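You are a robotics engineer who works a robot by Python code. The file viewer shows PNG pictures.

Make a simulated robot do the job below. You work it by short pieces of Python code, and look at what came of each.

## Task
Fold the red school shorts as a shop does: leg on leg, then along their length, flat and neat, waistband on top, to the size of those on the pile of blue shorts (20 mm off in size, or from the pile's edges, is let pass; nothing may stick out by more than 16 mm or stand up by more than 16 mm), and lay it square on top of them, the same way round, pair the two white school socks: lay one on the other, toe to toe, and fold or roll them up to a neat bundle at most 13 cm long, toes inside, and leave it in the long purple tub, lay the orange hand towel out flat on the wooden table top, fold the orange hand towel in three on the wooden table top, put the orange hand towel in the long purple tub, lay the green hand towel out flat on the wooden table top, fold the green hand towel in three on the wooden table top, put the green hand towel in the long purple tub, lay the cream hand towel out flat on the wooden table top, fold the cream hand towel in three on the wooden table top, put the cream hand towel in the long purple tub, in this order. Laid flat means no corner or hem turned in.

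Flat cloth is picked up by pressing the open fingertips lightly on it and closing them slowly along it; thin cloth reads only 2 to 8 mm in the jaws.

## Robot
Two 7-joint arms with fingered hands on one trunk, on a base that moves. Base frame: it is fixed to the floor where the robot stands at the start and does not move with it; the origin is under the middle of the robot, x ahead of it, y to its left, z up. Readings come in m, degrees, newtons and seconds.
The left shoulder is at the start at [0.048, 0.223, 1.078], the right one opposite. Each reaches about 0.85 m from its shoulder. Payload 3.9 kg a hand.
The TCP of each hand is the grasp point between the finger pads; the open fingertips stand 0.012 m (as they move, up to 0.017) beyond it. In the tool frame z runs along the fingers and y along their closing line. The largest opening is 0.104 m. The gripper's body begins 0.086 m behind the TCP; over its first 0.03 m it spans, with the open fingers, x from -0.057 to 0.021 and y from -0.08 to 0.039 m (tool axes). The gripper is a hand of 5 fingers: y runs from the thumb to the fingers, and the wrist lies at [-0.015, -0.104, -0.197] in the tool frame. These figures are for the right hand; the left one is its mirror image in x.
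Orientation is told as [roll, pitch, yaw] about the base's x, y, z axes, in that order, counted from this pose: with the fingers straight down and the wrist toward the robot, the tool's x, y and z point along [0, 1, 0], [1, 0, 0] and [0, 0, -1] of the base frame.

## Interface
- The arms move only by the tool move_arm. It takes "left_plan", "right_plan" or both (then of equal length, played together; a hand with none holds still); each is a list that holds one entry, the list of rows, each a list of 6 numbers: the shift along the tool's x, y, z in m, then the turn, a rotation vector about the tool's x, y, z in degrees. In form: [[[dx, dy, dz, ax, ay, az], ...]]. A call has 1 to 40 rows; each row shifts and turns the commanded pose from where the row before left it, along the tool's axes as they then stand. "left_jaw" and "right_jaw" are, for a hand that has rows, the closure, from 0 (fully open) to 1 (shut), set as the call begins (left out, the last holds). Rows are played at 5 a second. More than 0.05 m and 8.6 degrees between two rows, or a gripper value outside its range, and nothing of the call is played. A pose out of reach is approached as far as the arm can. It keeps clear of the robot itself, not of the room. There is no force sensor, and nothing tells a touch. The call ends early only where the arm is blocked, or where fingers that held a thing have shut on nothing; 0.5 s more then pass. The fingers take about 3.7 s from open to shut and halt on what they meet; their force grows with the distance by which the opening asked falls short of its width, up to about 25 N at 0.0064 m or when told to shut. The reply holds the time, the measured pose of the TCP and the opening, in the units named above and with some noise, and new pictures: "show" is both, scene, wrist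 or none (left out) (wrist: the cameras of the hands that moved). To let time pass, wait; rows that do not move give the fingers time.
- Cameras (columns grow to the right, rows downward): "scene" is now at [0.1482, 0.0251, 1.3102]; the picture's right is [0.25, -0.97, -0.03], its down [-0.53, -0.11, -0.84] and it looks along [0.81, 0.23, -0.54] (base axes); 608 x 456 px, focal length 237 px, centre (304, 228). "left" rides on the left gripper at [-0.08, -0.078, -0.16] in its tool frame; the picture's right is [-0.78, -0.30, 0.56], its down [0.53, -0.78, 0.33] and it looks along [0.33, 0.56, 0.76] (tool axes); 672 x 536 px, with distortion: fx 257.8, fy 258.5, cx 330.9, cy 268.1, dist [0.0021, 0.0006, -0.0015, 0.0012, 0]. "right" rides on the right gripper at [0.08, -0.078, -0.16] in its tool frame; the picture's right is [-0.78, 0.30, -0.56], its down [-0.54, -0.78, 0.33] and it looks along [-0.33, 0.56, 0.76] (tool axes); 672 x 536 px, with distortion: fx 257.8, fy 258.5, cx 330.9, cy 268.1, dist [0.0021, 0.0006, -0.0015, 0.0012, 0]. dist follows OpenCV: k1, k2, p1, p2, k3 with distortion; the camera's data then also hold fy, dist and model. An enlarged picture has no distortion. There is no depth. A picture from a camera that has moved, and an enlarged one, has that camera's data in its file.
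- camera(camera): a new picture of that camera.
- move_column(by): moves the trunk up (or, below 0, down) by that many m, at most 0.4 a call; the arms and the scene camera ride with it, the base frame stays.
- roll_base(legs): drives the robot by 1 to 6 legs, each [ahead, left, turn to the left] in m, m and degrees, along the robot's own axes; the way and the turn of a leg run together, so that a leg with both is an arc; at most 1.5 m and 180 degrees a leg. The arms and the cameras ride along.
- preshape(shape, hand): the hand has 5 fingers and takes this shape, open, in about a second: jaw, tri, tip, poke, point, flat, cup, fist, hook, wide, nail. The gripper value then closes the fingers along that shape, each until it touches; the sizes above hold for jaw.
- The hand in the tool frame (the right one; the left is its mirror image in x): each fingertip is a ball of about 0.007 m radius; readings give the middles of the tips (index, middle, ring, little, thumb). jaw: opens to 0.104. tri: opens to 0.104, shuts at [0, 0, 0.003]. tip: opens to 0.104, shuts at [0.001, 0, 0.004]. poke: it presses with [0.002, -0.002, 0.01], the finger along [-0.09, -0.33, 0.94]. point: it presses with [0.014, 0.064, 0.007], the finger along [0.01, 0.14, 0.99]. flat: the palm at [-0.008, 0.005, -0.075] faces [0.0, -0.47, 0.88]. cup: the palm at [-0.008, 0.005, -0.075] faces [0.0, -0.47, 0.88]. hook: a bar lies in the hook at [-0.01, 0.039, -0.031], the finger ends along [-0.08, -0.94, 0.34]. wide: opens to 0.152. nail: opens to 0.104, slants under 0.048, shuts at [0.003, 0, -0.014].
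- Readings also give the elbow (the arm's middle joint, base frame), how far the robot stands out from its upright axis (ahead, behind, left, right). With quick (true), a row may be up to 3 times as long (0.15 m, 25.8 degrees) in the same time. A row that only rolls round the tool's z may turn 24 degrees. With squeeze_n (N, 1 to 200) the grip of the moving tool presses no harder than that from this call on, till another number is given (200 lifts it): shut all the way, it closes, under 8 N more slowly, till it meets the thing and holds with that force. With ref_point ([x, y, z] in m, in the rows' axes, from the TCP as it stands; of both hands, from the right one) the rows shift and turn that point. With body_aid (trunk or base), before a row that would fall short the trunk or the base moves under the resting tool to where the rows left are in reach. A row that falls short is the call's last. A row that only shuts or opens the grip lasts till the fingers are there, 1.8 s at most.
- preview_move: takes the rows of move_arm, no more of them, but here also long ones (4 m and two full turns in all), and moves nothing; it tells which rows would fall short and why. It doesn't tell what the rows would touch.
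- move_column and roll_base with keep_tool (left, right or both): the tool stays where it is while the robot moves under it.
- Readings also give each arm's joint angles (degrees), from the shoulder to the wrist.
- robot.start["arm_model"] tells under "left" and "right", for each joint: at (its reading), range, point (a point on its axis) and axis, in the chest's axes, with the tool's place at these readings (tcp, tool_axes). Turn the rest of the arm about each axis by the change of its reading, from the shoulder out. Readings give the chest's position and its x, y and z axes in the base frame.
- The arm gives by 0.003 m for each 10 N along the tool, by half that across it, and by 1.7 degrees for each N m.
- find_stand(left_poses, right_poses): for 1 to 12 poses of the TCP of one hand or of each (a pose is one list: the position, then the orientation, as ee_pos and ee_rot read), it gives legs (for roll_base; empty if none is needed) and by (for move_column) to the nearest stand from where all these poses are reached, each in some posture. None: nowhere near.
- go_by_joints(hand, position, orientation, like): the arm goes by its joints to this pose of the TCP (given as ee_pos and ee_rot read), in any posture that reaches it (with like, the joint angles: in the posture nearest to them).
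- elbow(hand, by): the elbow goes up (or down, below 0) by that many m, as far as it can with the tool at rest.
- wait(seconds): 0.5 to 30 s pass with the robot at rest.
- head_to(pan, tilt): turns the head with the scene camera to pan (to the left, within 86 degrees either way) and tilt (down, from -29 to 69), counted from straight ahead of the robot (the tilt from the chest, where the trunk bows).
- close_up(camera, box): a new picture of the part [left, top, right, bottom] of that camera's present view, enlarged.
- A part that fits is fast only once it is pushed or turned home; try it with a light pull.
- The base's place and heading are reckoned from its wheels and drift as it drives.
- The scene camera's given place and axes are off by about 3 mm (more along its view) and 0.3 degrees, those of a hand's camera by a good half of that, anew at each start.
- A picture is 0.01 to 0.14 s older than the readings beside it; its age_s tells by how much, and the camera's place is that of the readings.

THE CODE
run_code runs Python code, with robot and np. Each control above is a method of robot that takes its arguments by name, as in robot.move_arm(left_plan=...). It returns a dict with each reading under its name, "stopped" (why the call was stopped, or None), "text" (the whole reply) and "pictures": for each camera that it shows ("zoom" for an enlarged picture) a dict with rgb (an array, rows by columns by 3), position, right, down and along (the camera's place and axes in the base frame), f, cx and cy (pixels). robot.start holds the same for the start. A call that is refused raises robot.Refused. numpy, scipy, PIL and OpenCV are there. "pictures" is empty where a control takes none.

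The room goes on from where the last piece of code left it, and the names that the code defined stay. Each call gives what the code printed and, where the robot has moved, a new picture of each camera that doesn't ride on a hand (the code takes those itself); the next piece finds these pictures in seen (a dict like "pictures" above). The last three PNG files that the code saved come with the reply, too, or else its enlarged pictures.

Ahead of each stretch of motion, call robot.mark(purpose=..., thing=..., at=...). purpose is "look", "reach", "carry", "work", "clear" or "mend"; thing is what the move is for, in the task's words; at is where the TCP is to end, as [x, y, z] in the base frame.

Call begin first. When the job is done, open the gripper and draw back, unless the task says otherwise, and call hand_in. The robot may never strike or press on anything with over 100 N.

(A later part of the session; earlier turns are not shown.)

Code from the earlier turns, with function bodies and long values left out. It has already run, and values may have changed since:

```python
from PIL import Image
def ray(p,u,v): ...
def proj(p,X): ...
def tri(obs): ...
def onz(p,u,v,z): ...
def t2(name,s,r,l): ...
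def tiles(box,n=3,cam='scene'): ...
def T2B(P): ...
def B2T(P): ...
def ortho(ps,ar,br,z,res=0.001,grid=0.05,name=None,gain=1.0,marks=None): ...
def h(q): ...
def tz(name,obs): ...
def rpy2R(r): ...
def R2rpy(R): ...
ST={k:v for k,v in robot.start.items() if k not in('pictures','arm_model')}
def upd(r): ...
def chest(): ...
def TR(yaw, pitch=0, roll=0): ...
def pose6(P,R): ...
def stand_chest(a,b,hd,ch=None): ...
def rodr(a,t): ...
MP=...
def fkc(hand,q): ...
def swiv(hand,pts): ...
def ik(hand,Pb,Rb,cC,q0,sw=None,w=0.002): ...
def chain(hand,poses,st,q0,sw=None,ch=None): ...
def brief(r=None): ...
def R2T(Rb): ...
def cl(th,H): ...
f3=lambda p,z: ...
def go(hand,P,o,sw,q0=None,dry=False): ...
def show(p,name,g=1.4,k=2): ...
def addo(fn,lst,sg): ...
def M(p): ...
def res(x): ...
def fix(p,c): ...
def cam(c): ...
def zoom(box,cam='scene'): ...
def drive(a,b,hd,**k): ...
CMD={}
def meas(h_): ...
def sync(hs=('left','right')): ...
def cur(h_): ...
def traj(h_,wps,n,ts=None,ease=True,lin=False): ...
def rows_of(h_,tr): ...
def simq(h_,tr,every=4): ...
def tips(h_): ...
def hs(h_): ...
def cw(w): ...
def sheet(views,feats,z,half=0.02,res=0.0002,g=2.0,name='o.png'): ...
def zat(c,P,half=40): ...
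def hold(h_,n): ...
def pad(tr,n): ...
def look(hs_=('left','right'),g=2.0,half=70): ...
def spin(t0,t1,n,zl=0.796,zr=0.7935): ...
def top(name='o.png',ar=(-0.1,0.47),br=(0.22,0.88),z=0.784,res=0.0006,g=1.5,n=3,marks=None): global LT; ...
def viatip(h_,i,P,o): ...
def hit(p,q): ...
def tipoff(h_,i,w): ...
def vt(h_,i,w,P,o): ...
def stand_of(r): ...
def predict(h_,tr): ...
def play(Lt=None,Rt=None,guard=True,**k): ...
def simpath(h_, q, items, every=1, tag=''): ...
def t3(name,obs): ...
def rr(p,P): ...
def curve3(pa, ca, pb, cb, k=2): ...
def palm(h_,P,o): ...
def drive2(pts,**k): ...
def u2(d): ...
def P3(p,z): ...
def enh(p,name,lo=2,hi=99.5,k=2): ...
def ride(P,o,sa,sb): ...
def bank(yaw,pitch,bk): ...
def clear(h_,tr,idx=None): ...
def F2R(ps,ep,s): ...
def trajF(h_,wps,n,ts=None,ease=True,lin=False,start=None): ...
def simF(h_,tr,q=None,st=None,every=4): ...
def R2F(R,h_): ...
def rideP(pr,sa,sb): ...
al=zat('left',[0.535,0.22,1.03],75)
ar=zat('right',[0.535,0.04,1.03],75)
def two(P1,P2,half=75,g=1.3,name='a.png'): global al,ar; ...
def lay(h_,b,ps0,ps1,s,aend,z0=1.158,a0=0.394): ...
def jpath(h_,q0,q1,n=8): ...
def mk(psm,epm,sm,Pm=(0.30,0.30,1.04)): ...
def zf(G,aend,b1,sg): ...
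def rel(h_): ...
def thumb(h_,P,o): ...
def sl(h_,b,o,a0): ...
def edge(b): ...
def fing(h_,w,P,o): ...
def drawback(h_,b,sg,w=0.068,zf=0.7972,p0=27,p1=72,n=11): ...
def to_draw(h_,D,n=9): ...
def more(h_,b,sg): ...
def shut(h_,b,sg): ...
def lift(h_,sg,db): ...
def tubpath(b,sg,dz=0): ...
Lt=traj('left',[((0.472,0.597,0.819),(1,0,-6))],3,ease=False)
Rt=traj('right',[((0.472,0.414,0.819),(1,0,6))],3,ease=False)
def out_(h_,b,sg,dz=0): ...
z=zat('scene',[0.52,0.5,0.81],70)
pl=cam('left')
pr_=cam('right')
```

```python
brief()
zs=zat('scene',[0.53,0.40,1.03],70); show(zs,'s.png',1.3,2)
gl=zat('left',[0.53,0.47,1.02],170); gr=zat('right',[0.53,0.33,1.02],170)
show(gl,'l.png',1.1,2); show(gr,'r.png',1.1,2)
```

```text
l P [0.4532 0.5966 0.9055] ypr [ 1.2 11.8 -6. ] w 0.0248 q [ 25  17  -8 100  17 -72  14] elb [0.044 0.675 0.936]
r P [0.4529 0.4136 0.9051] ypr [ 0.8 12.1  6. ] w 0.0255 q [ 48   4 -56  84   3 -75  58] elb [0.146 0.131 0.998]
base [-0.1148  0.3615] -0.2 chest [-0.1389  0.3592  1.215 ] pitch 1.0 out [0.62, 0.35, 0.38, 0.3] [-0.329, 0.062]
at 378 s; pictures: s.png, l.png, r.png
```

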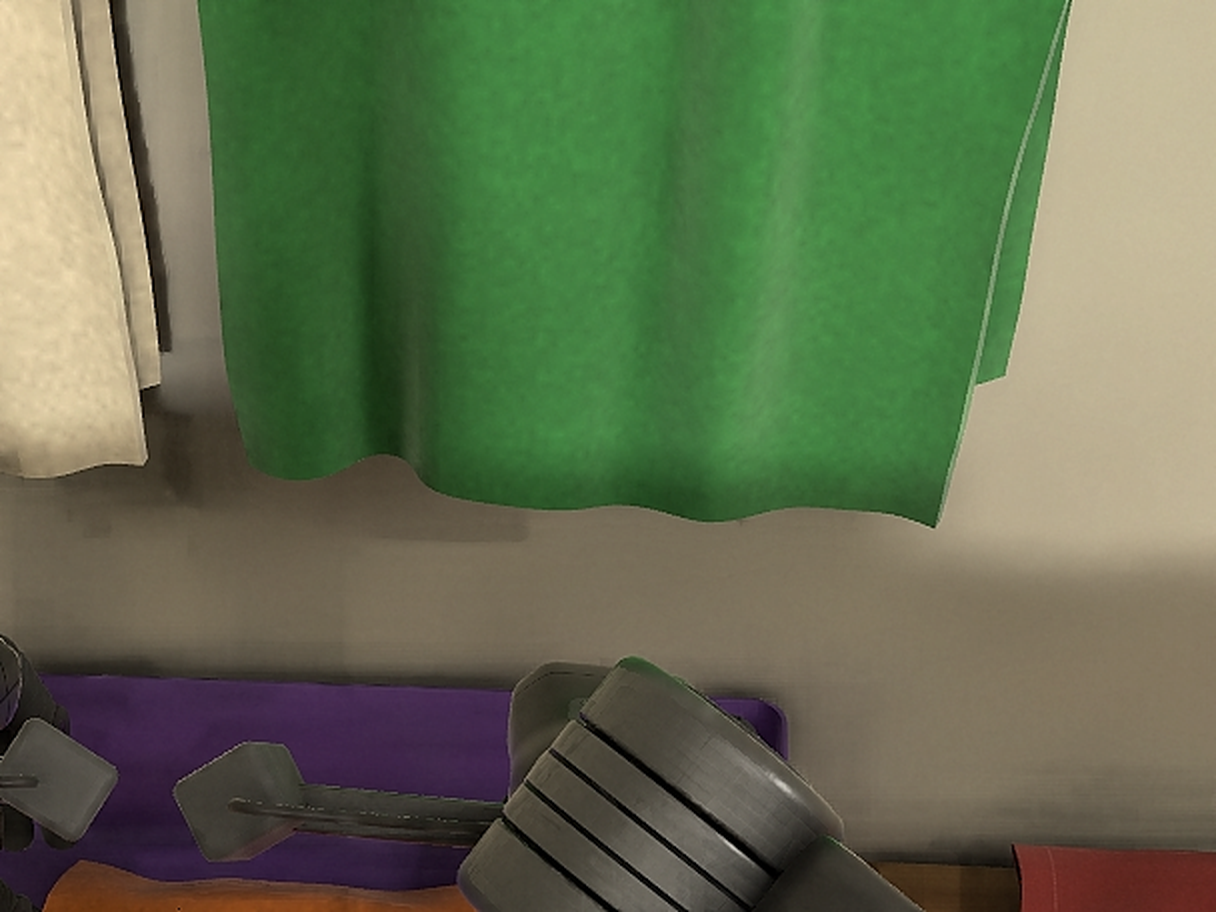

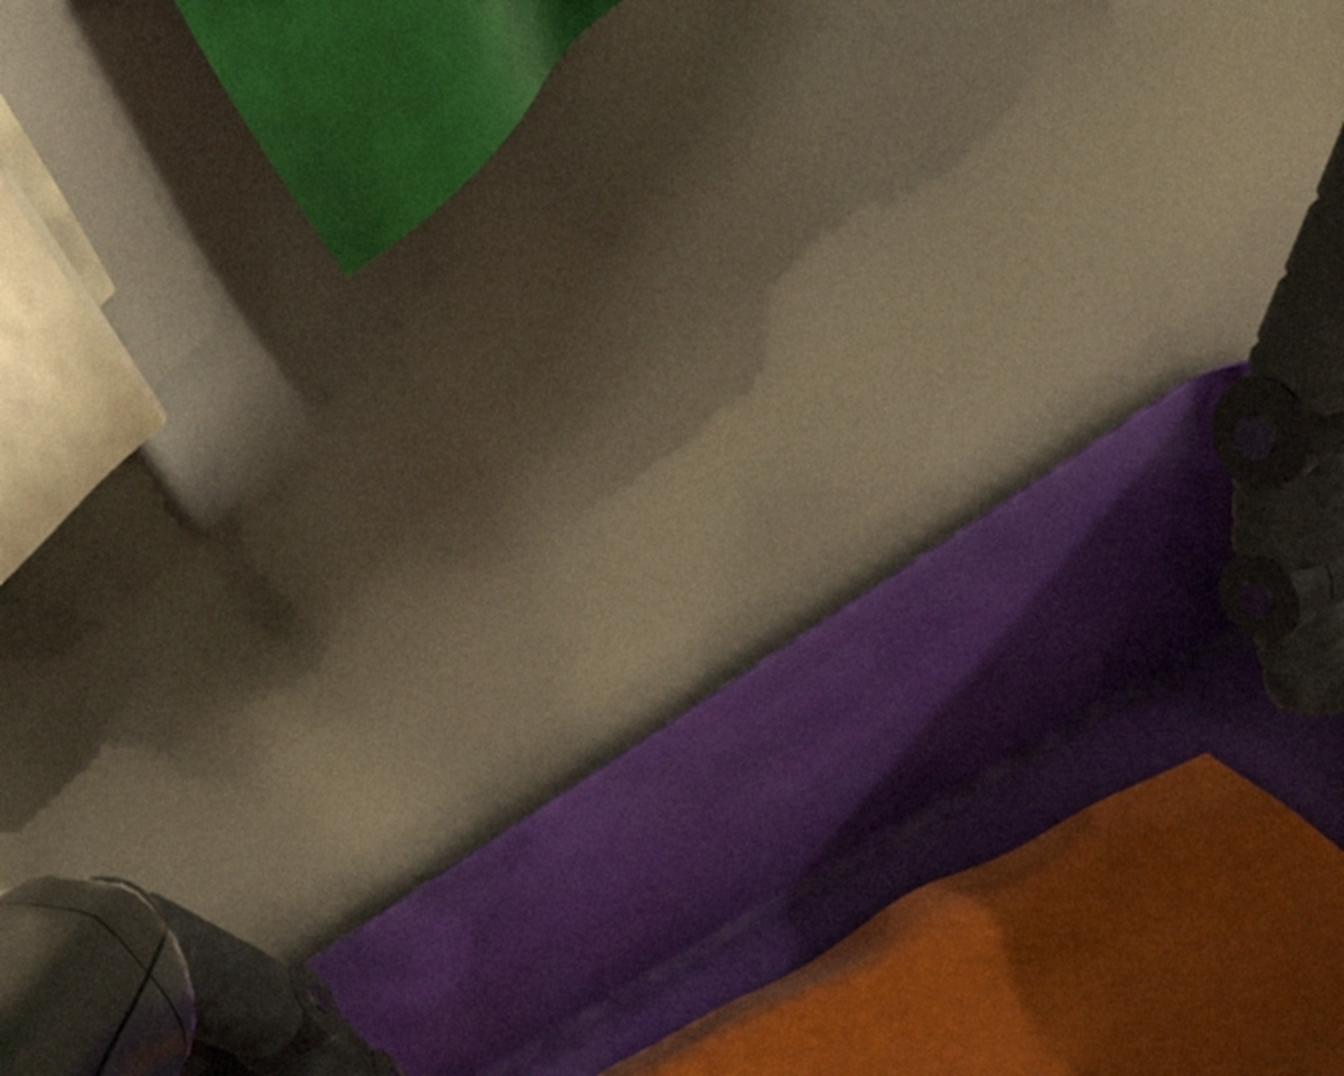

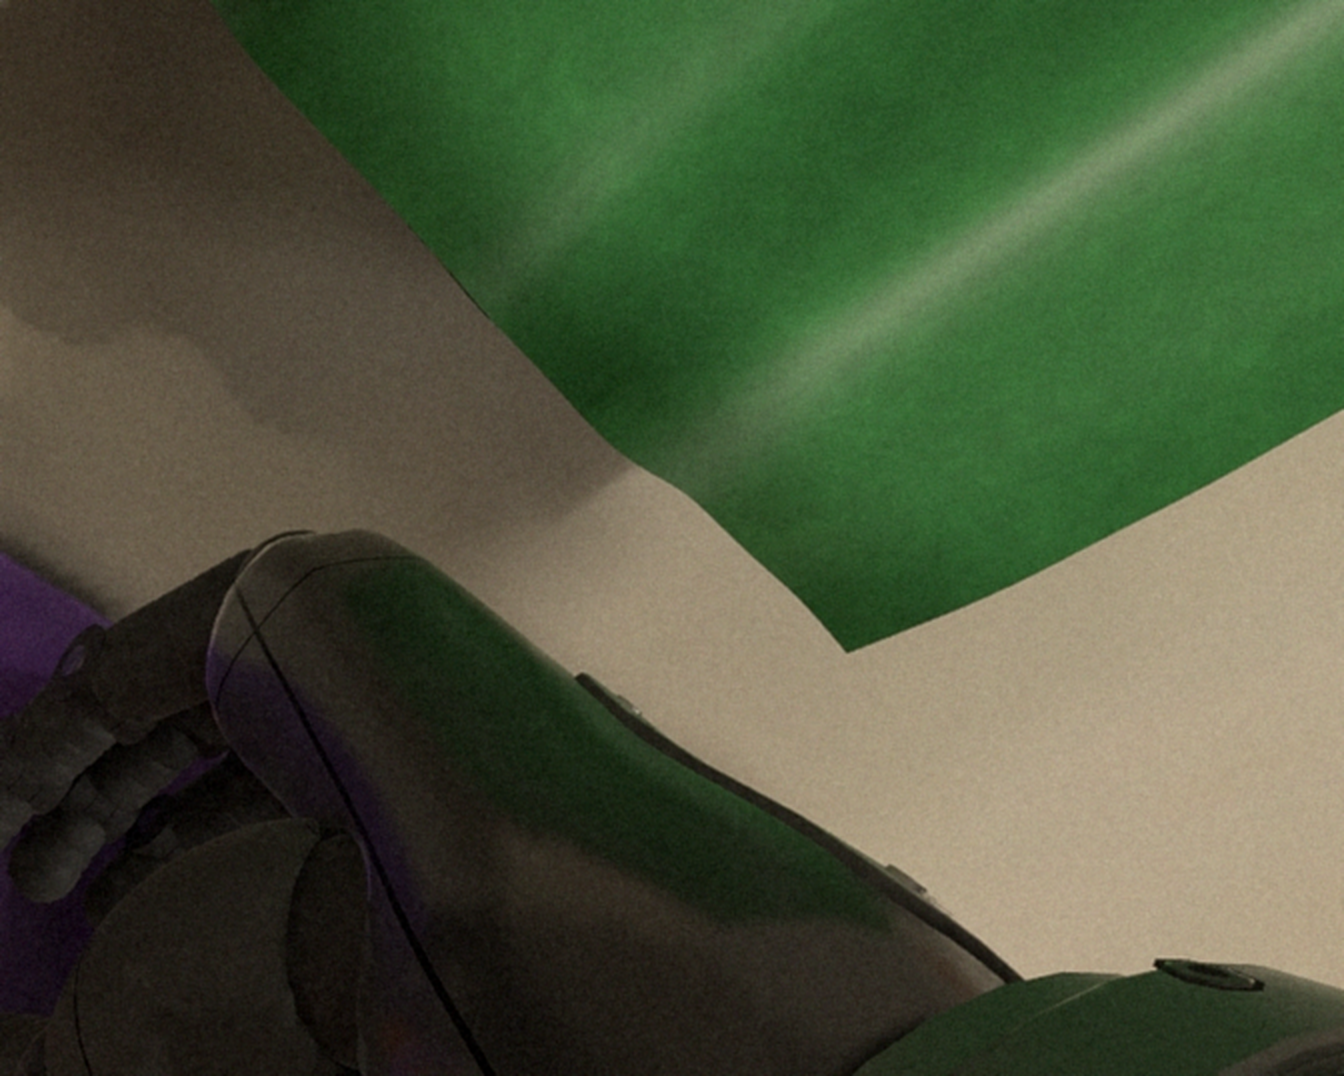

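```python
gR=tz('green R',[(zs,(937,528)),(gr,(848,653))])
gL=tz('green L',[(zs,(252,465)),(gl,(348,276))])
cR=tz('cream R',[(zs,(146,465)),(gl,(165,421))])
cRb=tz('cream R back',[(zs,(160,384)),(gl,(113,293))])
print(R2F(CMD['left'][1],'left'),R2F(CMD['right'][1],'right'))
for h_ in ('left','right'): print([j['range'] for j in robot.start['arm_model'][h_]['joints']] if 'joints' in robot.start['arm_model'][h_] else robot.start['arm_model'][h_].keys())
```

```text
green R [0.5331 0.294  1.0109] [0.0013, 0.0013]
green L [0.534  0.5197 1.0195] [0.0021, 0.0021]
cream R [0.5264 0.5532 1.0219] [0.0022, 0.0022]
cream R back [0.5509 0.5515 1.0357] [0.0021, 0.0021]
[ -5.3195 -40.6759  -7.7479] [  7.3195 -40.6759   7.7479]
dict_keys(['at', 'range', 'point', 'axis', 'slides', 'tcp', 'tool_axes'])
dict_keys(['at', 'range', 'point', 'axis', 'slides', 'tcp', 'tool_axes'])
at 378 s; pictures: none, as the robot has not moved
```

```python
print(MP['left'][3].T); print(MP['right'][3].T)
for uv in [(850,510),(880,513),(305,479),(280,477)]:
    zz=1.012 if uv[0]>600 else 1.019
    print(uv,B2T(onz(zs,uv[0]/2,uv[1]/2,zz)))
Lw=[((0.44,0.575,0.945),(-6,-32,20)),((0.43,0.53,0.975),(-8,-15,100)),((0.45,0.505,1.0),(-8,2,165)),((0.482,0.499,1.012),(-8,13,180))]
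Rw=[((0.44,0.395,0.945),(7,-32,-20)),((0.43,0.35,0.975),(8,-15,-100)),((0.455,0.322,0.995),(8,2,-165)),((0.49,0.315,1.004),(8,13,-180))]
Lt=trajF('left',Lw,30); Rt=trajF('right',Rw,30)
simF('left',Lt,every=3); simF('right',Rt,every=3)
```

```text
[[ -66.  -23. -147.    2. -164. -115. -172.]
 [ 170.  147.  147.  144.  164.  115.  172.]]
[[ -66.  -23. -147.    2. -164. -115. -172.]
 [ 170.  147.  147.  144.  164.  115.  172.]]
(850, 510) [0.5363 0.3217 1.012 ]
(880, 513) [0.5356 0.312  1.012 ]
(305, 479) [0.5265 0.4989 1.019 ]
(280, 477) [0.5268 0.5072 1.019 ]
l 2 [0.448 0.588 0.924] [ -6. -37.   3.] q [ 24  20 -11 105  16 -70   8] e 0.000 0.0 elb [0.04 0.69 0.94] wr [0.3  0.62 1.09] cam [0.32 0.52 1.05] sw 24
l 5 [0.44  0.576 0.944] [ -6. -32.  19.] q [ 24  23 -17 110  14 -68   0] e 0.000 0.0 elb [0.04 0.71 0.94] wr [0.28 0.6  1.09] cam [0.29 0.5  1.04] sw 29
l 8 [0.436 0.563 0.955] [ -7. -27.  39.] q [ 24  28 -25 114   9 -64 -10] e 0.000 0.0 elb [0.03 0.73 0.95] wr [0.26 0.57 1.09] cam [0.26 0.5  1.01] sw 36
l 11 [0.432 0.549 0.964] [ -7. -23.  63.] q [ 26  32 -34 116   2 -61 -21] e 0.000 0.0 elb [0.04 0.74 0.96] wr [0.24 0.55 1.08] cam [0.24 0.51 0.98] sw 43
l 14 [0.43  0.536 0.971] [ -8. -18.  88.] q [ 28  35 -44 117  -9 -57 -34] e 0.000 0.0 elb [0.04 0.76 0.97] wr [0.22 0.53 1.05] cam [0.24 0.53 0.95] sw 49
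l 17 [0.431 0.525 0.98 ] [ -8. -12. 113.] q [ 30  37 -53 116 -21 -55 -46] e 0.000 0.0 elb [0.04 0.76 0.98] wr [0.21 0.52 1.03] cam [0.24 0.55 0.93] sw 55
l 20 [0.436 0.515 0.988] [ -8.  -7. 137.] q [ 32  38 -60 112 -32 -53 -58] e 0.000 0.0 elb [0.05 0.77 0.99] wr [0.21 0.51 1.  ] cam [0.26 0.58 0.93] sw 60
l 23 [0.445 0.508 0.996] [ -8.  -1. 157.] q [ 35  37 -65 107 -43 -52 -66] e 0.000 0.0 elb [0.06 0.77 0.99] wr [0.22 0.51 0.97] cam [0.28 0.59 0.94] sw 63
l 26 [0.459 0.503 1.004] [ -8.   6. 171.] q [ 37  36 -68 100 -55 -51 -69] e 0.000 0.0 elb [0.07 0.76 1.  ] wr [0.24 0.51 0.95] cam [0.3  0.6  0.94] sw 66
l 29 [0.482 0.499 1.012] [ -8.  13. 180.] q [ 40  32 -70  89 -68 -51 -65] e 0.000 0.0 elb [0.09 0.74 1.  ] wr [0.28 0.51 0.93] cam [0.33 0.6  0.94] sw 67
r 2 [0.448 0.406 0.924] [  7. -37.  -3.] q [ 50   6 -60  88   3 -76  52] e 0.000 0.0 elb [0.15 0.12 1.01] wr [0.3  0.37 1.09] cam [0.32 0.47 1.05] sw 46
r 5 [0.44  0.396 0.944] [  7. -32. -19.] q [ 53   9 -65  94   1 -78  43] e 0.000 0.0 elb [0.16 0.1  1.02] wr [0.28 0.37 1.09] cam [0.29 0.46 1.04] sw 52
r 8 [0.436 0.383 0.955] [  7. -27. -39.] q [ 57  12 -73  98   0 -78  31] e 0.000 0.0 elb [0.17 0.08 1.04] wr [0.26 0.37 1.09] cam [0.26 0.45 1.01] sw 60
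r 11 [0.432 0.37  0.964] [  8. -23. -63.] q [ 62  15 -83 101  -3 -78  17] e 0.000 0.0 elb [0.18 0.07 1.06] wr [0.24 0.37 1.08] cam [0.24 0.41 0.98] sw 70
r 14 [0.43  0.356 0.971] [  8. -18. -88.] q [ 67  16 -93 103  -7 -79   3] e 0.000 0.0 elb [0.19 0.06 1.08] wr [0.22 0.36 1.05] cam [0.24 0.37 0.95] sw 79
r 17 [0.431 0.344 0.979] [   8.  -12. -113.] q [  72   17 -104  103  -12  -81  -10] e 0.000 0.0 elb [0.2  0.06 1.11] wr [0.21 0.35 1.03] cam [0.24 0.32 0.93] sw 89
r 20 [0.438 0.334 0.985] [   8.   -7. -137.] q [  76   16 -114  101  -17  -82  -24] e 0.000 0.0 elb [0.21 0.06 1.13] wr [0.21 0.34 1.  ] cam [0.26 0.27 0.93] sw 99
r 23 [0.449 0.326 0.992] [   8.   -1. -157.] q [  79   14 -122   97  -21  -84  -34] e 0.000 0.0 elb [0.21 0.07 1.14] wr [0.23 0.32 0.97] cam [0.28 0.24 0.93] sw 108
r 26 [0.465 0.319 0.998] [   8.    6. -171.] q [  80   12 -128   90  -25  -85  -40] e 0.000 0.0 elb [0.22 0.08 1.14] wr [0.25 0.31 0.94] cam [0.31 0.22 0.94] sw 115
r 29 [0.49  0.315 1.004] [   8.   13. -180.] q [  79    9 -132   79  -30  -85  -42] e 0.000 0.0 elb [0.22 0.1  1.14] wr [0.28 0.3  0.92] cam [0.34 0.21 0.93] sw 121
at 378 s; pictures: none, as the robot has not moved
```

```python
Lw=[((0.46,0.555,0.935),(-7,-33,15)),((0.465,0.505,0.96),(-8,-19,85)),((0.47,0.499,0.985),(-8,-2,155)),((0.482,0.499,1.012),(-8,13,180))]
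Rw=[((0.46,0.372,0.935),(7,-33,-15)),((0.465,0.322,0.96),(8,-19,-85)),((0.475,0.315,0.98),(8,-2,-155)),((0.49,0.315,1.004),(8,13,-180))]
Lt=trajF('left',Lw,30); Rt=trajF('right',Rw,30)
simF('left',Lt,every=3); simF('right',Rt,every=3)
```

```text
l 2 [0.458 0.574 0.922] [ -6. -37.   3.] q [ 26  18 -12 103  15 -69   8] e 0.000 0.0 elb [0.05 0.68 0.94] wr [0.3  0.6  1.08] cam [0.33 0.51 1.05] sw 23
l 5 [0.46  0.551 0.937] [ -7. -32.  19.] q [ 27  20 -20 105  12 -66   0] e 0.000 0.0 elb [0.05 0.69 0.94] wr [0.3  0.57 1.09] cam [0.31 0.48 1.04] sw 28
l 8 [0.462 0.531 0.946] [ -8. -28.  39.] q [ 29  23 -28 107   7 -63 -10] e 0.000 0.0 elb [0.06 0.7  0.95] wr [0.28 0.54 1.08] cam [0.29 0.47 1.01] sw 34
l 11 [0.464 0.513 0.953] [ -8. -23.  63.] q [ 31  26 -38 108   0 -60 -21] e 0.000 0.0 elb [0.07 0.71 0.96] wr [0.27 0.52 1.07] cam [0.27 0.47 0.97] sw 41
l 14 [0.465 0.505 0.961] [ -8. -18.  88.] q [ 34  29 -48 108  -9 -56 -33] e 0.000 0.0 elb [0.07 0.73 0.97] wr [0.26 0.5  1.05] cam [0.27 0.49 0.94] sw 48
l 17 [0.467 0.501 0.969] [ -8. -13. 113.] q [ 36  32 -57 107 -20 -54 -45] e 0.000 0.0 elb [0.07 0.74 0.99] wr [0.25 0.49 1.02] cam [0.28 0.53 0.92] sw 55
l 20 [0.468 0.5   0.976] [ -8.  -8. 137.] q [ 38  34 -64 104 -31 -52 -55] e 0.000 0.0 elb [0.08 0.75 1.  ] wr [0.24 0.5  0.99] cam [0.29 0.56 0.92] sw 61
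l 23 [0.47  0.499 0.986] [ -8.  -2. 156.] q [ 40  35 -69 101 -43 -51 -62] e 0.000 0.0 elb [0.08 0.75 1.  ] wr [0.25 0.5  0.97] cam [0.3  0.58 0.93] sw 65
l 26 [0.476 0.499 1.   ] [ -8.   6. 170.] q [ 41  34 -72  95 -57 -51 -64] e 0.000 0.0 elb [0.09 0.75 1.  ] wr [0.26 0.51 0.94] cam [0.32 0.59 0.93] sw 68
l 29 [0.482 0.499 1.012] [ -8.  13. 180.] q [ 42  33 -74  89 -67 -53 -63] e 0.000 0.0 elb [0.09 0.74 1.01] wr [0.28 0.51 0.93] cam [0.33 0.6  0.94] sw 70
r 2 [0.458 0.391 0.922] [  7. -37.  -3.] q [ 50   8 -59  88   3 -74  51] e 0.000 0.0 elb [0.15 0.11 1.01] wr [0.31 0.36 1.08] cam [0.33 0.46 1.05] sw 46
r 5 [0.46  0.368 0.937] [  7. -32. -19.] q [ 53  13 -64  93   3 -73  41] e 0.000 0.0 elb [0.16 0.08 1.02] wr [0.3  0.34 1.09] cam [0.31 0.44 1.04] sw 53
r 8 [0.462 0.348 0.947] [  7. -28. -39.] q [ 57  17 -71  96   1 -72  29] e 0.000 0.0 elb [0.17 0.06 1.04] wr [0.28 0.34 1.08] cam [0.29 0.41 1.01] sw 61
r 11 [0.463 0.33  0.954] [  8. -23. -63.] q [ 61  20 -80  98  -2 -71  15] e 0.000 0.0 elb [0.18 0.04 1.06] wr [0.27 0.33 1.07] cam [0.27 0.37 0.97] sw 70
r 14 [0.465 0.322 0.961] [  8. -18. -88.] q [ 66  21 -90  99  -7 -71   1] e 0.000 0.0 elb [0.18 0.04 1.08] wr [0.26 0.33 1.05] cam [0.27 0.33 0.94] sw 79
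r 17 [0.468 0.318 0.967] [   8.  -13. -113.] q [  70   20 -101   98  -13  -72  -12] e 0.000 0.0 elb [0.19 0.04 1.1 ] wr [0.25 0.33 1.02] cam [0.28 0.29 0.92] sw 88
r 20 [0.471 0.316 0.973] [   8.   -8. -137.] q [  73   19 -110   95  -19  -74  -25] e 0.000 0.0 elb [0.2  0.05 1.11] wr [0.25 0.32 0.99] cam [0.29 0.26 0.92] sw 96
r 23 [0.475 0.315 0.981] [   8.   -2. -156.] q [  75   17 -118   92  -24  -77  -35] e 0.000 0.0 elb [0.21 0.06 1.12] wr [0.25 0.31 0.96] cam [0.31 0.23 0.92] sw 104
r 26 [0.483 0.315 0.993] [   8.    6. -170.] q [  76   14 -123   86  -30  -80  -41] e 0.000 0.0 elb [0.21 0.07 1.12] wr [0.27 0.31 0.94] cam [0.33 0.22 0.93] sw 110
r 29 [0.49  0.315 1.004] [   8.   13. -180.] q [  76   12 -127   79  -34  -83  -45] e 0.000 0.0 elb [0.21 0.09 1.12] wr [0.28 0.3  0.92] cam [0.34 0.21 0.93] sw 115
at 378 s; pictures: none, as the robot has not moved
```

```python
robot.mark(purpose='reach',thing='green hand towel',at=list(map(float,T2B([0.54,0.407,1.03]))))
play(Lt[:17],Rt[:17],lj=cw(0.045),rj=cw(0.045))
eL=B2T(ST['left_elbow']); qR=ST['right_joint angles']
if eL[1]<0.755 and qR[5]<-45:
    play(Lt[17:],Rt[17:])
    two([0.53,0.499,1.02],[0.53,0.315,1.012],75,1.3)
```

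```text
t 383.2
l P [0.4643 0.5014 0.9668] dev mm [-1.8 -0.9  0.6] ypr [-63.5 -20.6  86.6] w 0.0449 tipz [944.  959.4 974.3 989.3 969.7] q [ 35  31 -54 108 -16 -55 -41] elb [0.07 0.74 0.98]
r P [0.4646 0.3192 0.965 ] dev mm [-2.3  0.3 -0.2] ypr [ 63.7 -20.7 -86.5] w 0.0449 tipz [941.2 958.3 973.2 986.7 968.1] q [ 69  21 -98  99 -11 -72  -7] elb [0.19 0.04 1.1 ]
t 386.4
l P [0.4801 0.4978 1.0125] dev mm [-1.9 -1.2  0.5] ypr [ -8.3 -40.1 179.8] w 0.0449 tipz [ 990.   989.   986.4  975.5 1027.6] q [ 42  33 -74  90 -66 -53 -64] elb [0.09 0.74 1.  ]
r P [0.4875 0.3151 1.0043] dev mm [-2.5  0.1  0.3] ypr [   8.1  -40.  -179.8] w 0.0449 tipz [ 980.5  981.4  980.   967.1 1019.1] q [  75   13 -124   80  -36  -83  -47] elb [0.21 0.08 1.12]
at 386 s; pictures: scene, a.png
```

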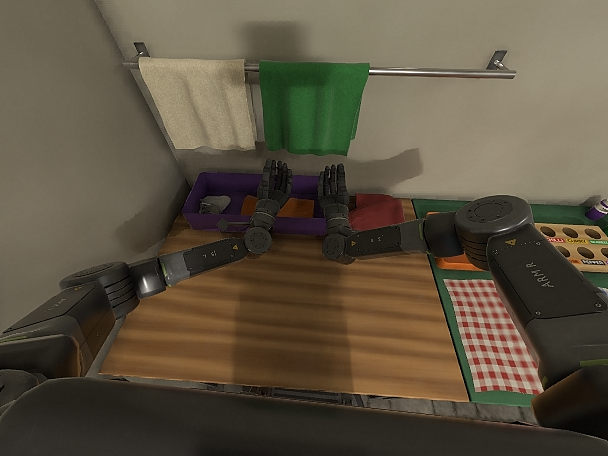

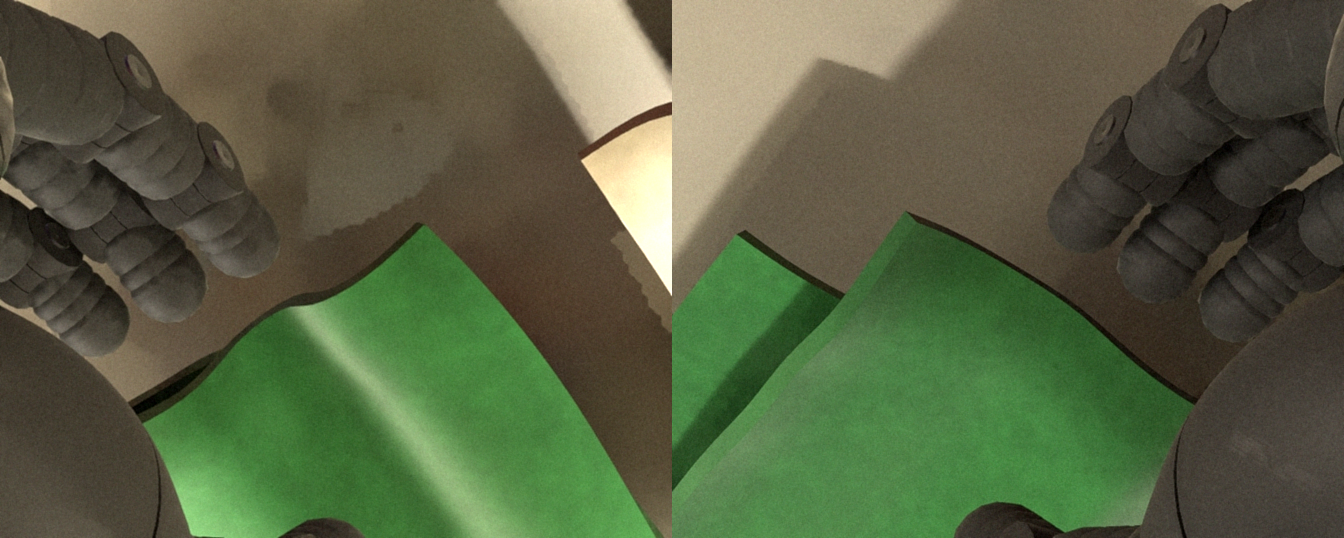

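```python
gL=tz('L',[(zs,(252,465)),(gl,(348,276)),(al,(848,452))])
gR=tz('R',[(zs,(937,528)),(gr,(848,653)),(ar,(470,428))])
gRb=tz('Rb',[(zs,(1005,376)),(ar,(138,466))])
for uv in [(380,268),(340,293),(300,306),(265,318),(225,355),(180,392)]: print('L',uv,B2T(onz(al,*uv,1.019)))
for uv in [(290,235),(340,265),(400,305),(460,355),(515,398)]: print('R',uv,B2T(onz(ar,*uv,1.012)))
print('Lback',[B2T(onz(al,180,372,z_)) for z_ in (1.03,1.04,1.05)])
print(tips('left'));print(tips('right'))
```

```text
L [0.5313 0.5196 1.0209] [0.0025, 0.002, 0.0008]
R [0.5326 0.2936 1.0118] [0.0017, 0.0016, 0.0018]
Rb [0.5613 0.2769 1.0474] [0.0001, 0.0001]
L (380, 268) [0.5169 0.5133 1.019 ]
L (340, 293) [0.5154 0.5041 1.019 ]
L (300, 306) [0.5191 0.4934 1.019 ]
L (265, 318) [0.5223 0.4834 1.019 ]
L (225, 355) [0.5152 0.4748 1.019 ]
L (180, 392) [0.5094 0.4645 1.019 ]
R (290, 235) [0.5336 0.3048 1.012 ]
R (340, 265) [0.5326 0.3171 1.012 ]
R (400, 305) [0.5295 0.3319 1.012 ]
R (460, 355) [0.5217 0.3457 1.012 ]
R (515, 398) [0.5159 0.3588 1.012 ]
Lback [array([0.5445, 0.4418, 1.03  ]), array([0.5681, 0.4244, 1.04  ]), array([0.5917, 0.407 , 1.05  ])]
[[0.5061 0.4997 0.997 ]
 [0.5034 0.4833 0.996 ]
 [0.4988 0.4681 0.9934]
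 [0.4906 0.4528 0.9825]
 [0.4595 0.5014 1.0346]]
[[0.5134 0.3124 0.9875]
 [0.5101 0.3299 0.9884]
 [0.5064 0.3453 0.987 ]
 [0.498  0.3592 0.9741]
 [0.4665 0.3116 1.0261]]
at 386 s; pictures: none, as the robot has not moved
```

```python
Lt=trajF('left',[((0.522,0.499,1.014),None),((0.529,0.499,1.036),None)],8,ts=[.6,1])
Rt=trajF('right',[((0.532,0.315,1.006),None),((0.539,0.315,1.029),None)],8,ts=[.6,1])
play(Lt,Rt)
two([0.535,0.499,1.03],[0.54,0.315,1.025],70,1.4)
```

```text
t 388.4
l P [0.5274 0.4983 1.0366] dev mm [-1.6 -0.7  0.6] ypr [ -8.4 -40.2 179.7] w 0.0449 tipz [1014.  1013.1 1010.5  999.6 1051.7] q [ 48  30 -72  83 -64 -48 -63] elb [0.12 0.73 1.02]
r P [0.537  0.3148 1.0286] dev mm [-2.  -0.2 -0.4] ypr [   8.2  -40.1 -179.7] w 0.0449 tipz [1004.7 1005.6 1004.3  991.5 1043.4] q [  73   13 -115   72  -39  -71  -49] elb [0.21 0.08 1.11]
at 388 s; pictures: scene, a.png
```

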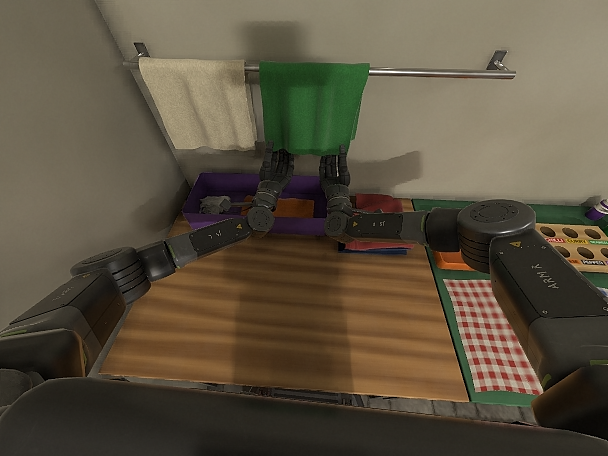

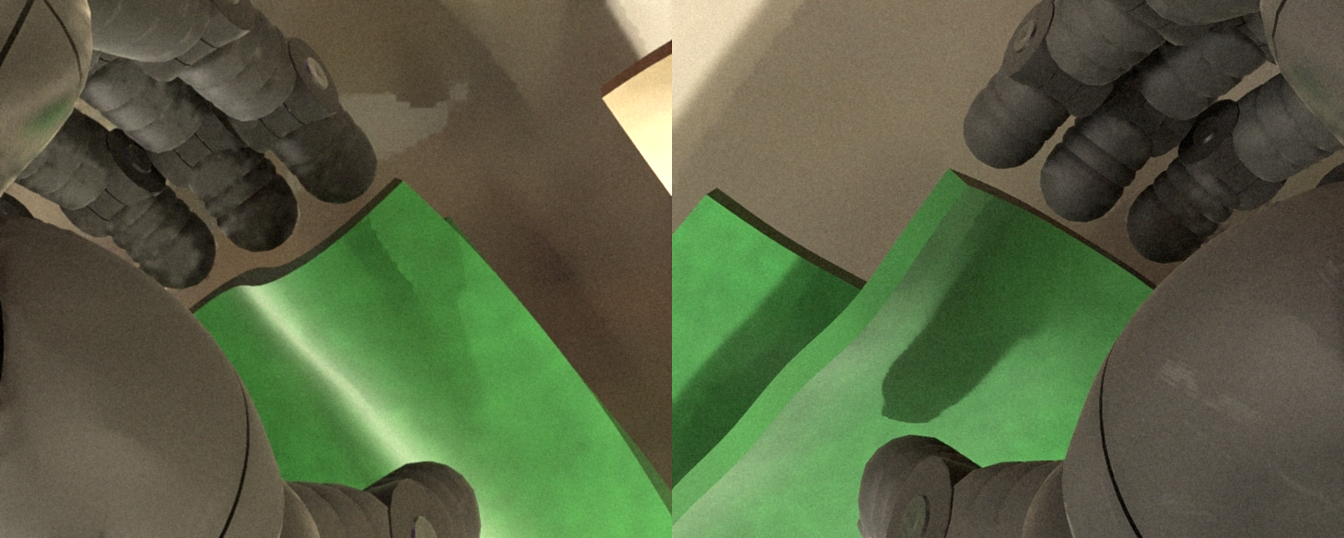

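```python
Lt=pad(trajF('left',[((0.517,0.499,1.042),None)],8,ease=False),10)
Rt=pad(trajF('right',[((0.527,0.315,1.035),None)],8,ease=False),10)
play(Lt,Rt,lj=1,rj=1)
two([0.52,0.499,1.045],[0.53,0.315,1.04],85,1.4)
zs2=zat('scene',[0.53,0.40,1.05],60); show(zs2,'s.png',1.3,1.5)
```

```text
t 390.9
l P [0.5154 0.4978 1.0421] dev mm [-1.6 -1.2  0.1] ypr [ -8.4 -40.1 179.7] w 0.0 tipz [1036.  1035.9 1035.8 1025.3 1043.6] q [ 47  31 -72  87 -62 -49 -66] elb [0.11 0.74 1.02]
r P [0.5248 0.315  1.0343] dev mm [-2.2 -0.  -0.7] ypr [   8.1  -40.  -179.7] w 0.0 tipz [1028.7 1028.5 1028.2 1016.6 1036.1] q [  74   15 -115   76  -39  -73  -51] elb [0.2  0.07 1.11]
at 391 s; pictures: scene, a.png, s.png
```

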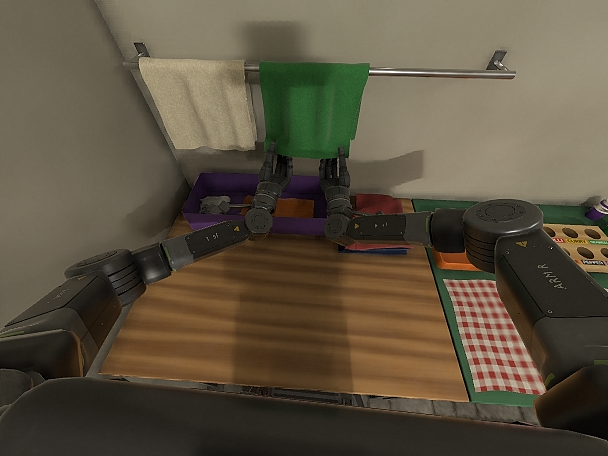

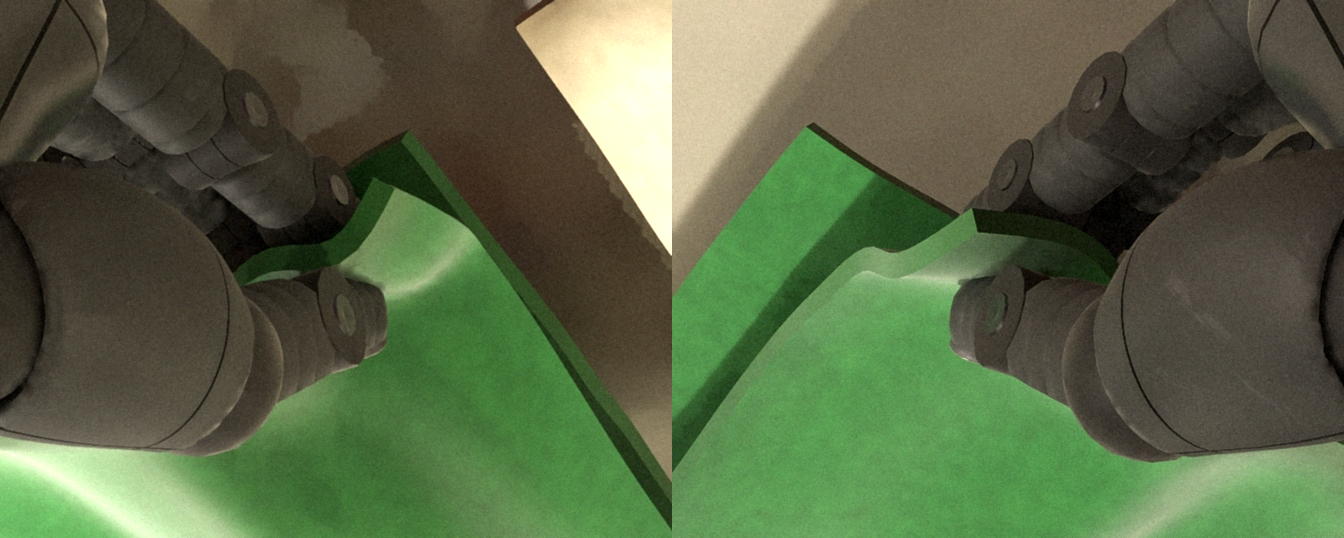

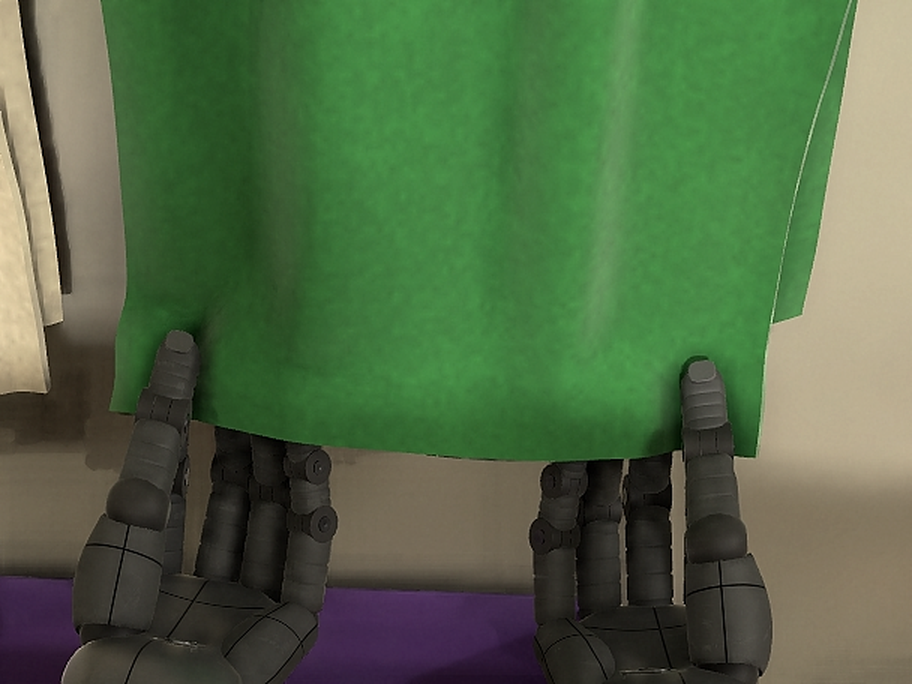

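```python
def arc(b,ps,s,dz=0,b1=None,ps1=None):
    b1=b if b1 is None else b1; ps1=ps if ps1 is None else ps1
    return [((0.46,b,1.065+dz),(ps,10,s)),((0.395,b+(b1-b)*.4,1.14+dz*.5),(ps+(ps1-ps)*.4,4,s)),((0.37,b+(b1-b)*.8,1.225),(ps+(ps1-ps)*.8,-2,s)),((0.375,b1,1.30),(ps1,-6,s))]
Lt=trajF('left',arc(0.499,-8,180,0.004,0.501,-4),18); Rt=trajF('right',arc(0.315,8,-180,-0.003,0.313,8),18)
qL=simF('left',Lt,every=3); qR=simF('right',Rt,every=3)
```

```text
l 2 [0.483 0.499 1.056] [ -8.  11. 180.] q [ 45  36 -72  97 -56 -52 -73] e 0.000 0.0 elb [0.1  0.76 1.02] wr [0.27 0.51 0.98] cam [0.33 0.6  0.99] sw 70
l 5 [0.437 0.499 1.088] [ -8.   8. 180.] q [ 45  41 -72 113 -46 -59 -85] e 0.000 0.0 elb [0.09 0.78 1.03] wr [0.22 0.51 1.02] cam [0.28 0.6  1.03] sw 70
l 8 [0.395 0.5   1.142] [ -6.   4. 180.] q [ 49  45 -70 129 -31 -70 -98] e 0.000 0.0 elb [0.09 0.8  1.06] wr [0.18 0.51 1.09] cam [0.23 0.6  1.1 ] sw 70
l 11 [0.372 0.5   1.208] [ -5.  -1. 180.] q [  58   44  -65  138  -11  -83 -108] e 0.000 0.0 elb [0.12 0.79 1.09] wr [0.15 0.51 1.18] cam [0.2  0.6  1.18] sw 69
l 14 [0.371 0.501 1.264] [ -4.  -4. 180.] q [  68   40  -58  139    5  -91 -114] e 0.000 0.0 elb [0.15 0.78 1.12] wr [0.15 0.5  1.24] cam [0.2  0.59 1.24] sw 68
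l 17 [0.375 0.501 1.3  ] [ -4.  -6. 180.] q [  74   38  -54  136   14  -95 -116] e 0.000 0.0 elb [0.16 0.77 1.15] wr [0.15 0.5  1.29] cam [0.2  0.59 1.28] sw 66
r 2 [0.489 0.315 1.047] [   8.   12. -180.] q [  75   18 -115   88  -37  -78  -57] e 0.000 0.0 elb [0.21 0.05 1.12] wr [0.28 0.3  0.97] cam [0.34 0.21 0.98] sw 103
r 5 [0.441 0.315 1.077] [   8.    9. -180.] q [  78   22 -114  104  -32  -85  -65] e 0.000 0.0 elb [0.2  0.03 1.14] wr [0.23 0.3  1.01] cam [0.29 0.21 1.02] sw 100
r 8 [0.396 0.314 1.135] [   8.    4. -180.] q [  84   26 -109  120  -21  -92  -74] e 0.000 0.0 elb [0.2  0.01 1.17] wr [0.18 0.3  1.08] cam [0.24 0.21 1.09] sw 98
r 11 [0.372 0.314 1.203] [   8.   -1. -180.] q [  92   27 -101  130   -5  -96  -82] e 0.000 0.0 elb [0.2  0.   1.22] wr [0.15 0.3  1.17] cam [0.21 0.21 1.17] sw 96
r 14 [0.371 0.313 1.262] [   8.   -4. -180.] q [ 99  28 -91 131  11 -95 -87] e 0.000 0.0 elb [ 0.2  -0.    1.25] wr [0.15 0.3  1.24] cam [0.21 0.21 1.24] sw 95
r 17 [0.375 0.313 1.3  ] [   8.   -6. -180.] q [103  28 -86 129  20 -94 -91] e 0.000 0.0 elb [ 0.19 -0.    1.28] wr [0.15 0.3  1.29] cam [0.21 0.21 1.28] sw 95
at 391 s; pictures: none, as the robot has not moved
```

```python
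for sw in (50,40,30):
    q,e,er,pts,s_=ik('left',*CMD['left'],chest(),np.array(ST['left_joint angles'],float),sw)
    print('sw',sw,np.round(q),np.round(pts[3],3))
    q2=simF('left',Lt,q=q,every=6)
    # later lay-down at the table stand
    st=(-0.335,0.32,0)
    start=(T2B(B2T(Lt[-1][0])+[-0.22,-0.04,0]),Lt[-1][1])
    T1=trajF('left',[((0.39,0.521,1.225),(-2,-20,180))]+lay('left',0.521,-2,5,180,0.018,1.152,0.394),30,start=start)
    simF('left',T1,q=q2,st=st,every=5)
```

```text
sw 50 [ 34.  25. -51.  86. -71. -36. -73.] [0.077 0.707 0.968]
l 5 [0.437 0.499 1.088] [ -8.   8. 180.] q [ 30  35 -53 113 -47 -48 -97] e 0.000 0.0 elb [0.05 0.76 0.98] wr [0.22 0.51 1.02] cam [0.28 0.6  1.03] sw 54
l 11 [0.372 0.5   1.208] [ -5.  -1. 180.] q [  44   37  -49  138  -13  -80 -122] e 0.000 0.0 elb [0.1  0.76 1.03] wr [0.15 0.51 1.18] cam [0.2  0.6  1.18] sw 55
l 17 [0.375 0.501 1.3  ] [ -4.  -6. 180.] q [  63   29  -41  136    8  -97 -130] e 0.000 0.0 elb [0.17 0.73 1.09] wr [0.15 0.5  1.29] cam [0.2  0.59 1.28] sw 52
l 4 [0.285 0.495 1.288] [ -3. -11. 180.] q [  65   29  -39  109   14  -77 -137] e 0.000 0.0 elb [-0.06  0.69  1.1 ] wr [0.06 0.49 1.3 ] cam [0.11 0.58 1.29] sw 49
l 9 [0.388 0.521 1.232] [ -2. -19. 180.] q [  68   25  -41   84   20  -64 -144] e 0.000 0.0 elb [-0.04  0.67  1.11] wr [0.17 0.51 1.27] cam [0.21 0.61 1.26] sw 47
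l 14 [0.329 0.521 1.089] [  0. -29. 180.] q [  52   30  -43   97   15  -70 -136] e 0.000 0.0 elb [-0.09  0.69  1.05] wr [0.12 0.51 1.16] cam [0.16 0.6  1.14] sw 50
l 19 [0.202 0.521 0.965] [  5. -40. 180.] q [  34   35  -46  116    8  -82 -124] e 0.000 0.0 elb [-0.16  0.72  0.99] wr [0.01 0.49 1.08] cam [0.04 0.59 1.05] sw 52
l 24 [0.096 0.521 0.863] [  5. -49. 180.] q [  18   40  -50  124    2  -81 -116] e 0.000 0.0 elb [-0.24  0.74  0.97] wr [-0.07  0.49  1.01] cam [-0.05  0.59  0.97] sw 53
l 29 [0.018 0.521 0.812] [  5. -53. 180.] q [   7   43  -55  128   -6  -79 -110] e 0.000 0.0 elb [-0.29  0.76  0.97] wr [-0.14  0.49  0.97] cam [-0.12  0.59  0.93] sw 53
sw 40 [ 29.  21. -41.  86. -74. -29. -77.] [0.06  0.684 0.948]
l 5 [0.437 0.499 1.088] [ -8.   8. 180.] q [  25   31  -45  113  -46  -44 -103] e 0.000 0.0 elb [0.03 0.74 0.96] wr [0.22 0.51 1.02] cam [0.28 0.6  1.03] sw 47
l 11 [0.372 0.5   1.208] [ -5.  -1. 180.] q [  39   33  -44  138  -14  -78 -128] e 0.000 0.0 elb [0.09 0.75 1.  ] wr [0.15 0.51 1.18] cam [0.2  0.6  1.18] sw 48
l 17 [0.375 0.501 1.3  ] [ -4.  -6. 180.] q [  59   25  -37  136    5  -98 -136] e 0.000 0.0 elb [0.17 0.71 1.07] wr [0.15 0.5  1.29] cam [0.2  0.59 1.28] sw 46
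l 4 [0.285 0.495 1.288] [ -3. -11. 180.] q [  62   25  -34  109   12  -78 -142] e 0.000 0.0 elb [-0.05  0.67  1.08] wr [0.06 0.49 1.3 ] cam [0.11 0.58 1.29] sw 43
l 9 [0.388 0.521 1.232] [ -2. -19. 180.] q [  66   22  -36   84   17  -65 -149] e 0.000 0.0 elb [-0.04  0.65  1.1 ] wr [0.17 0.51 1.27] cam [0.21 0.61 1.26] sw 41
l 14 [0.329 0.521 1.089] [  0. -29. 180.] q [  49   26  -37   97   13  -71 -141] e 0.000 0.0 elb [-0.09  0.68  1.03] wr [0.12 0.51 1.16] cam [0.16 0.6  1.14] sw 44
l 19 [0.202 0.521 0.965] [  5. -40. 180.] q [  29   31  -40  116    6  -82 -130] e 0.000 0.0 elb [-0.17  0.7   0.97] wr [0.01 0.49 1.08] cam [0.04 0.59 1.05] sw 45
l 24 [0.096 0.521 0.863] [  5. -49. 180.] q [  12   36  -43  124    0  -81 -122] e 0.000 0.0 elb [-0.26  0.73  0.95] wr [-0.07  0.49  1.01] cam [-0.05  0.59  0.97] sw 46
l 29 [0.018 0.521 0.812] [  5. -53. 180.] q [   1   40  -47  128   -7  -79 -116] e 0.000 0.0 elb [-0.31  0.74  0.95] wr [-0.14  0.49  0.97] cam [-0.12  0.59  0.93] sw 45
sw 30 [ 25.  16. -33.  86. -78. -22. -81.] [0.045 0.658 0.931]
l 5 [0.437 0.499 1.088] [ -8.   8. 180.] q [  21   28  -40  113  -45  -40 -108] e 0.000 0.0 elb [0.02 0.72 0.94] wr [0.22 0.51 1.02] cam [0.28 0.6  1.03] sw 40
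l 11 [0.372 0.5   1.208] [ -5.  -1. 180.] q [  36   29  -40  138  -14  -77 -132] e 0.000 0.0 elb [0.08 0.73 0.98] wr [0.15 0.51 1.18] cam [0.2  0.6  1.18] sw 43
l 17 [0.375 0.501 1.3  ] [ -4.  -6. 180.] q [  56   22  -33  136    3  -98 -141] e 0.000 0.0 elb [0.16 0.69 1.05] wr [0.15 0.5  1.29] cam [0.2  0.59 1.28] sw 41
l 4 [0.285 0.495 1.288] [ -3. -11. 180.] q [  60   22  -30  109   10  -79 -146] e 0.000 0.0 elb [-0.05  0.66  1.07] wr [0.06 0.49 1.3 ] cam [0.11 0.58 1.29] sw 38
l 9 [0.388 0.521 1.232] [ -2. -19. 180.] q [  64   19  -31   84   15  -66 -152] e 0.000 0.0 elb [-0.04  0.64  1.09] wr [0.17 0.51 1.27] cam [0.21 0.61 1.26] sw 37
l 14 [0.329 0.521 1.089] [  0. -29. 180.] q [  47   24  -34   97   11  -71 -144] e 0.000 0.0 elb [-0.09  0.67  1.02] wr [0.12 0.51 1.16] cam [0.16 0.6  1.14] sw 40
l 19 [0.202 0.521 0.965] [  5. -40. 180.] q [  27   28  -36  116    4  -83 -134] e 0.000 0.0 elb [-0.18  0.69  0.96] wr [0.01 0.49 1.08] cam [0.04 0.59 1.05] sw 41
l 24 [0.096 0.521 0.863] [  5. -49. 180.] q [   9   33  -39  124   -1  -81 -127] e 0.000 0.0 elb [-0.27  0.71  0.94] wr [-0.07  0.49  1.01] cam [-0.05  0.59  0.97] sw 41
l 29 [0.018 0.521 0.812] [  5. -53. 180.] q [  -3   36  -42  128   -8  -78 -121] e 0.000 0.0 elb [-0.33  0.73  0.94] wr [-0.14  0.49  0.97] cam [-0.12  0.59  0.93] sw 40
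at 391 s; pictures: none, as the robot has not moved
```

```python
robot.mark(purpose='carry',thing='green hand towel',at=list(map(float,T2B([0.375,0.407,1.30]))))
r=upd(robot.elbow(hand='left',by=-0.075)); hs('left')
Lt=trajF('left',arc(0.499,-8,180,0.004,0.501,-4),18); Rt=trajF('right',arc(0.315,8,-180,-0.003,0.313,8),18)
play(Lt,Rt)
pl=cam('left'); pr_=cam('right')
Image.fromarray(np.clip(np.hstack([pl['rgb'],pr_['rgb']])*1.3,0,255).astype(np.uint8)).save('a.png')
```

```text
l P [0.5155 0.4974 1.0424] dev mm [-1.5 -1.6  0.4] ypr [ -8.3 -40.1 179.8] w 0.0 tipz [1036.2 1037.3 1036.1 1025.5 1041.5] q [ 29  21 -42  87 -73 -30 -78] elb [0.06 0.68 0.95]
t 397.9
l P [0.3737 0.5004 1.3002] dev mm [-1.3 -0.6  0.2] ypr [  -3.8  -58.8 -179.5] w 0.0 tipz [1292.1 1294.  1293.5 1285.7 1300.5] q [  58   24  -36  136    5  -98 -137] elb [0.16 0.71 1.06]
r P [0.3731 0.3124 1.2997] dev mm [-1.9 -0.6 -0.3] ypr [   8.   -59.  -179.9] w 0.0 tipz [1292.1 1291.4 1294.  1284.6 1302.6] q [102  28 -85 130  20 -94 -91] elb [ 0.19 -0.    1.28]
at 398 s; pictures: scene, a.png
```

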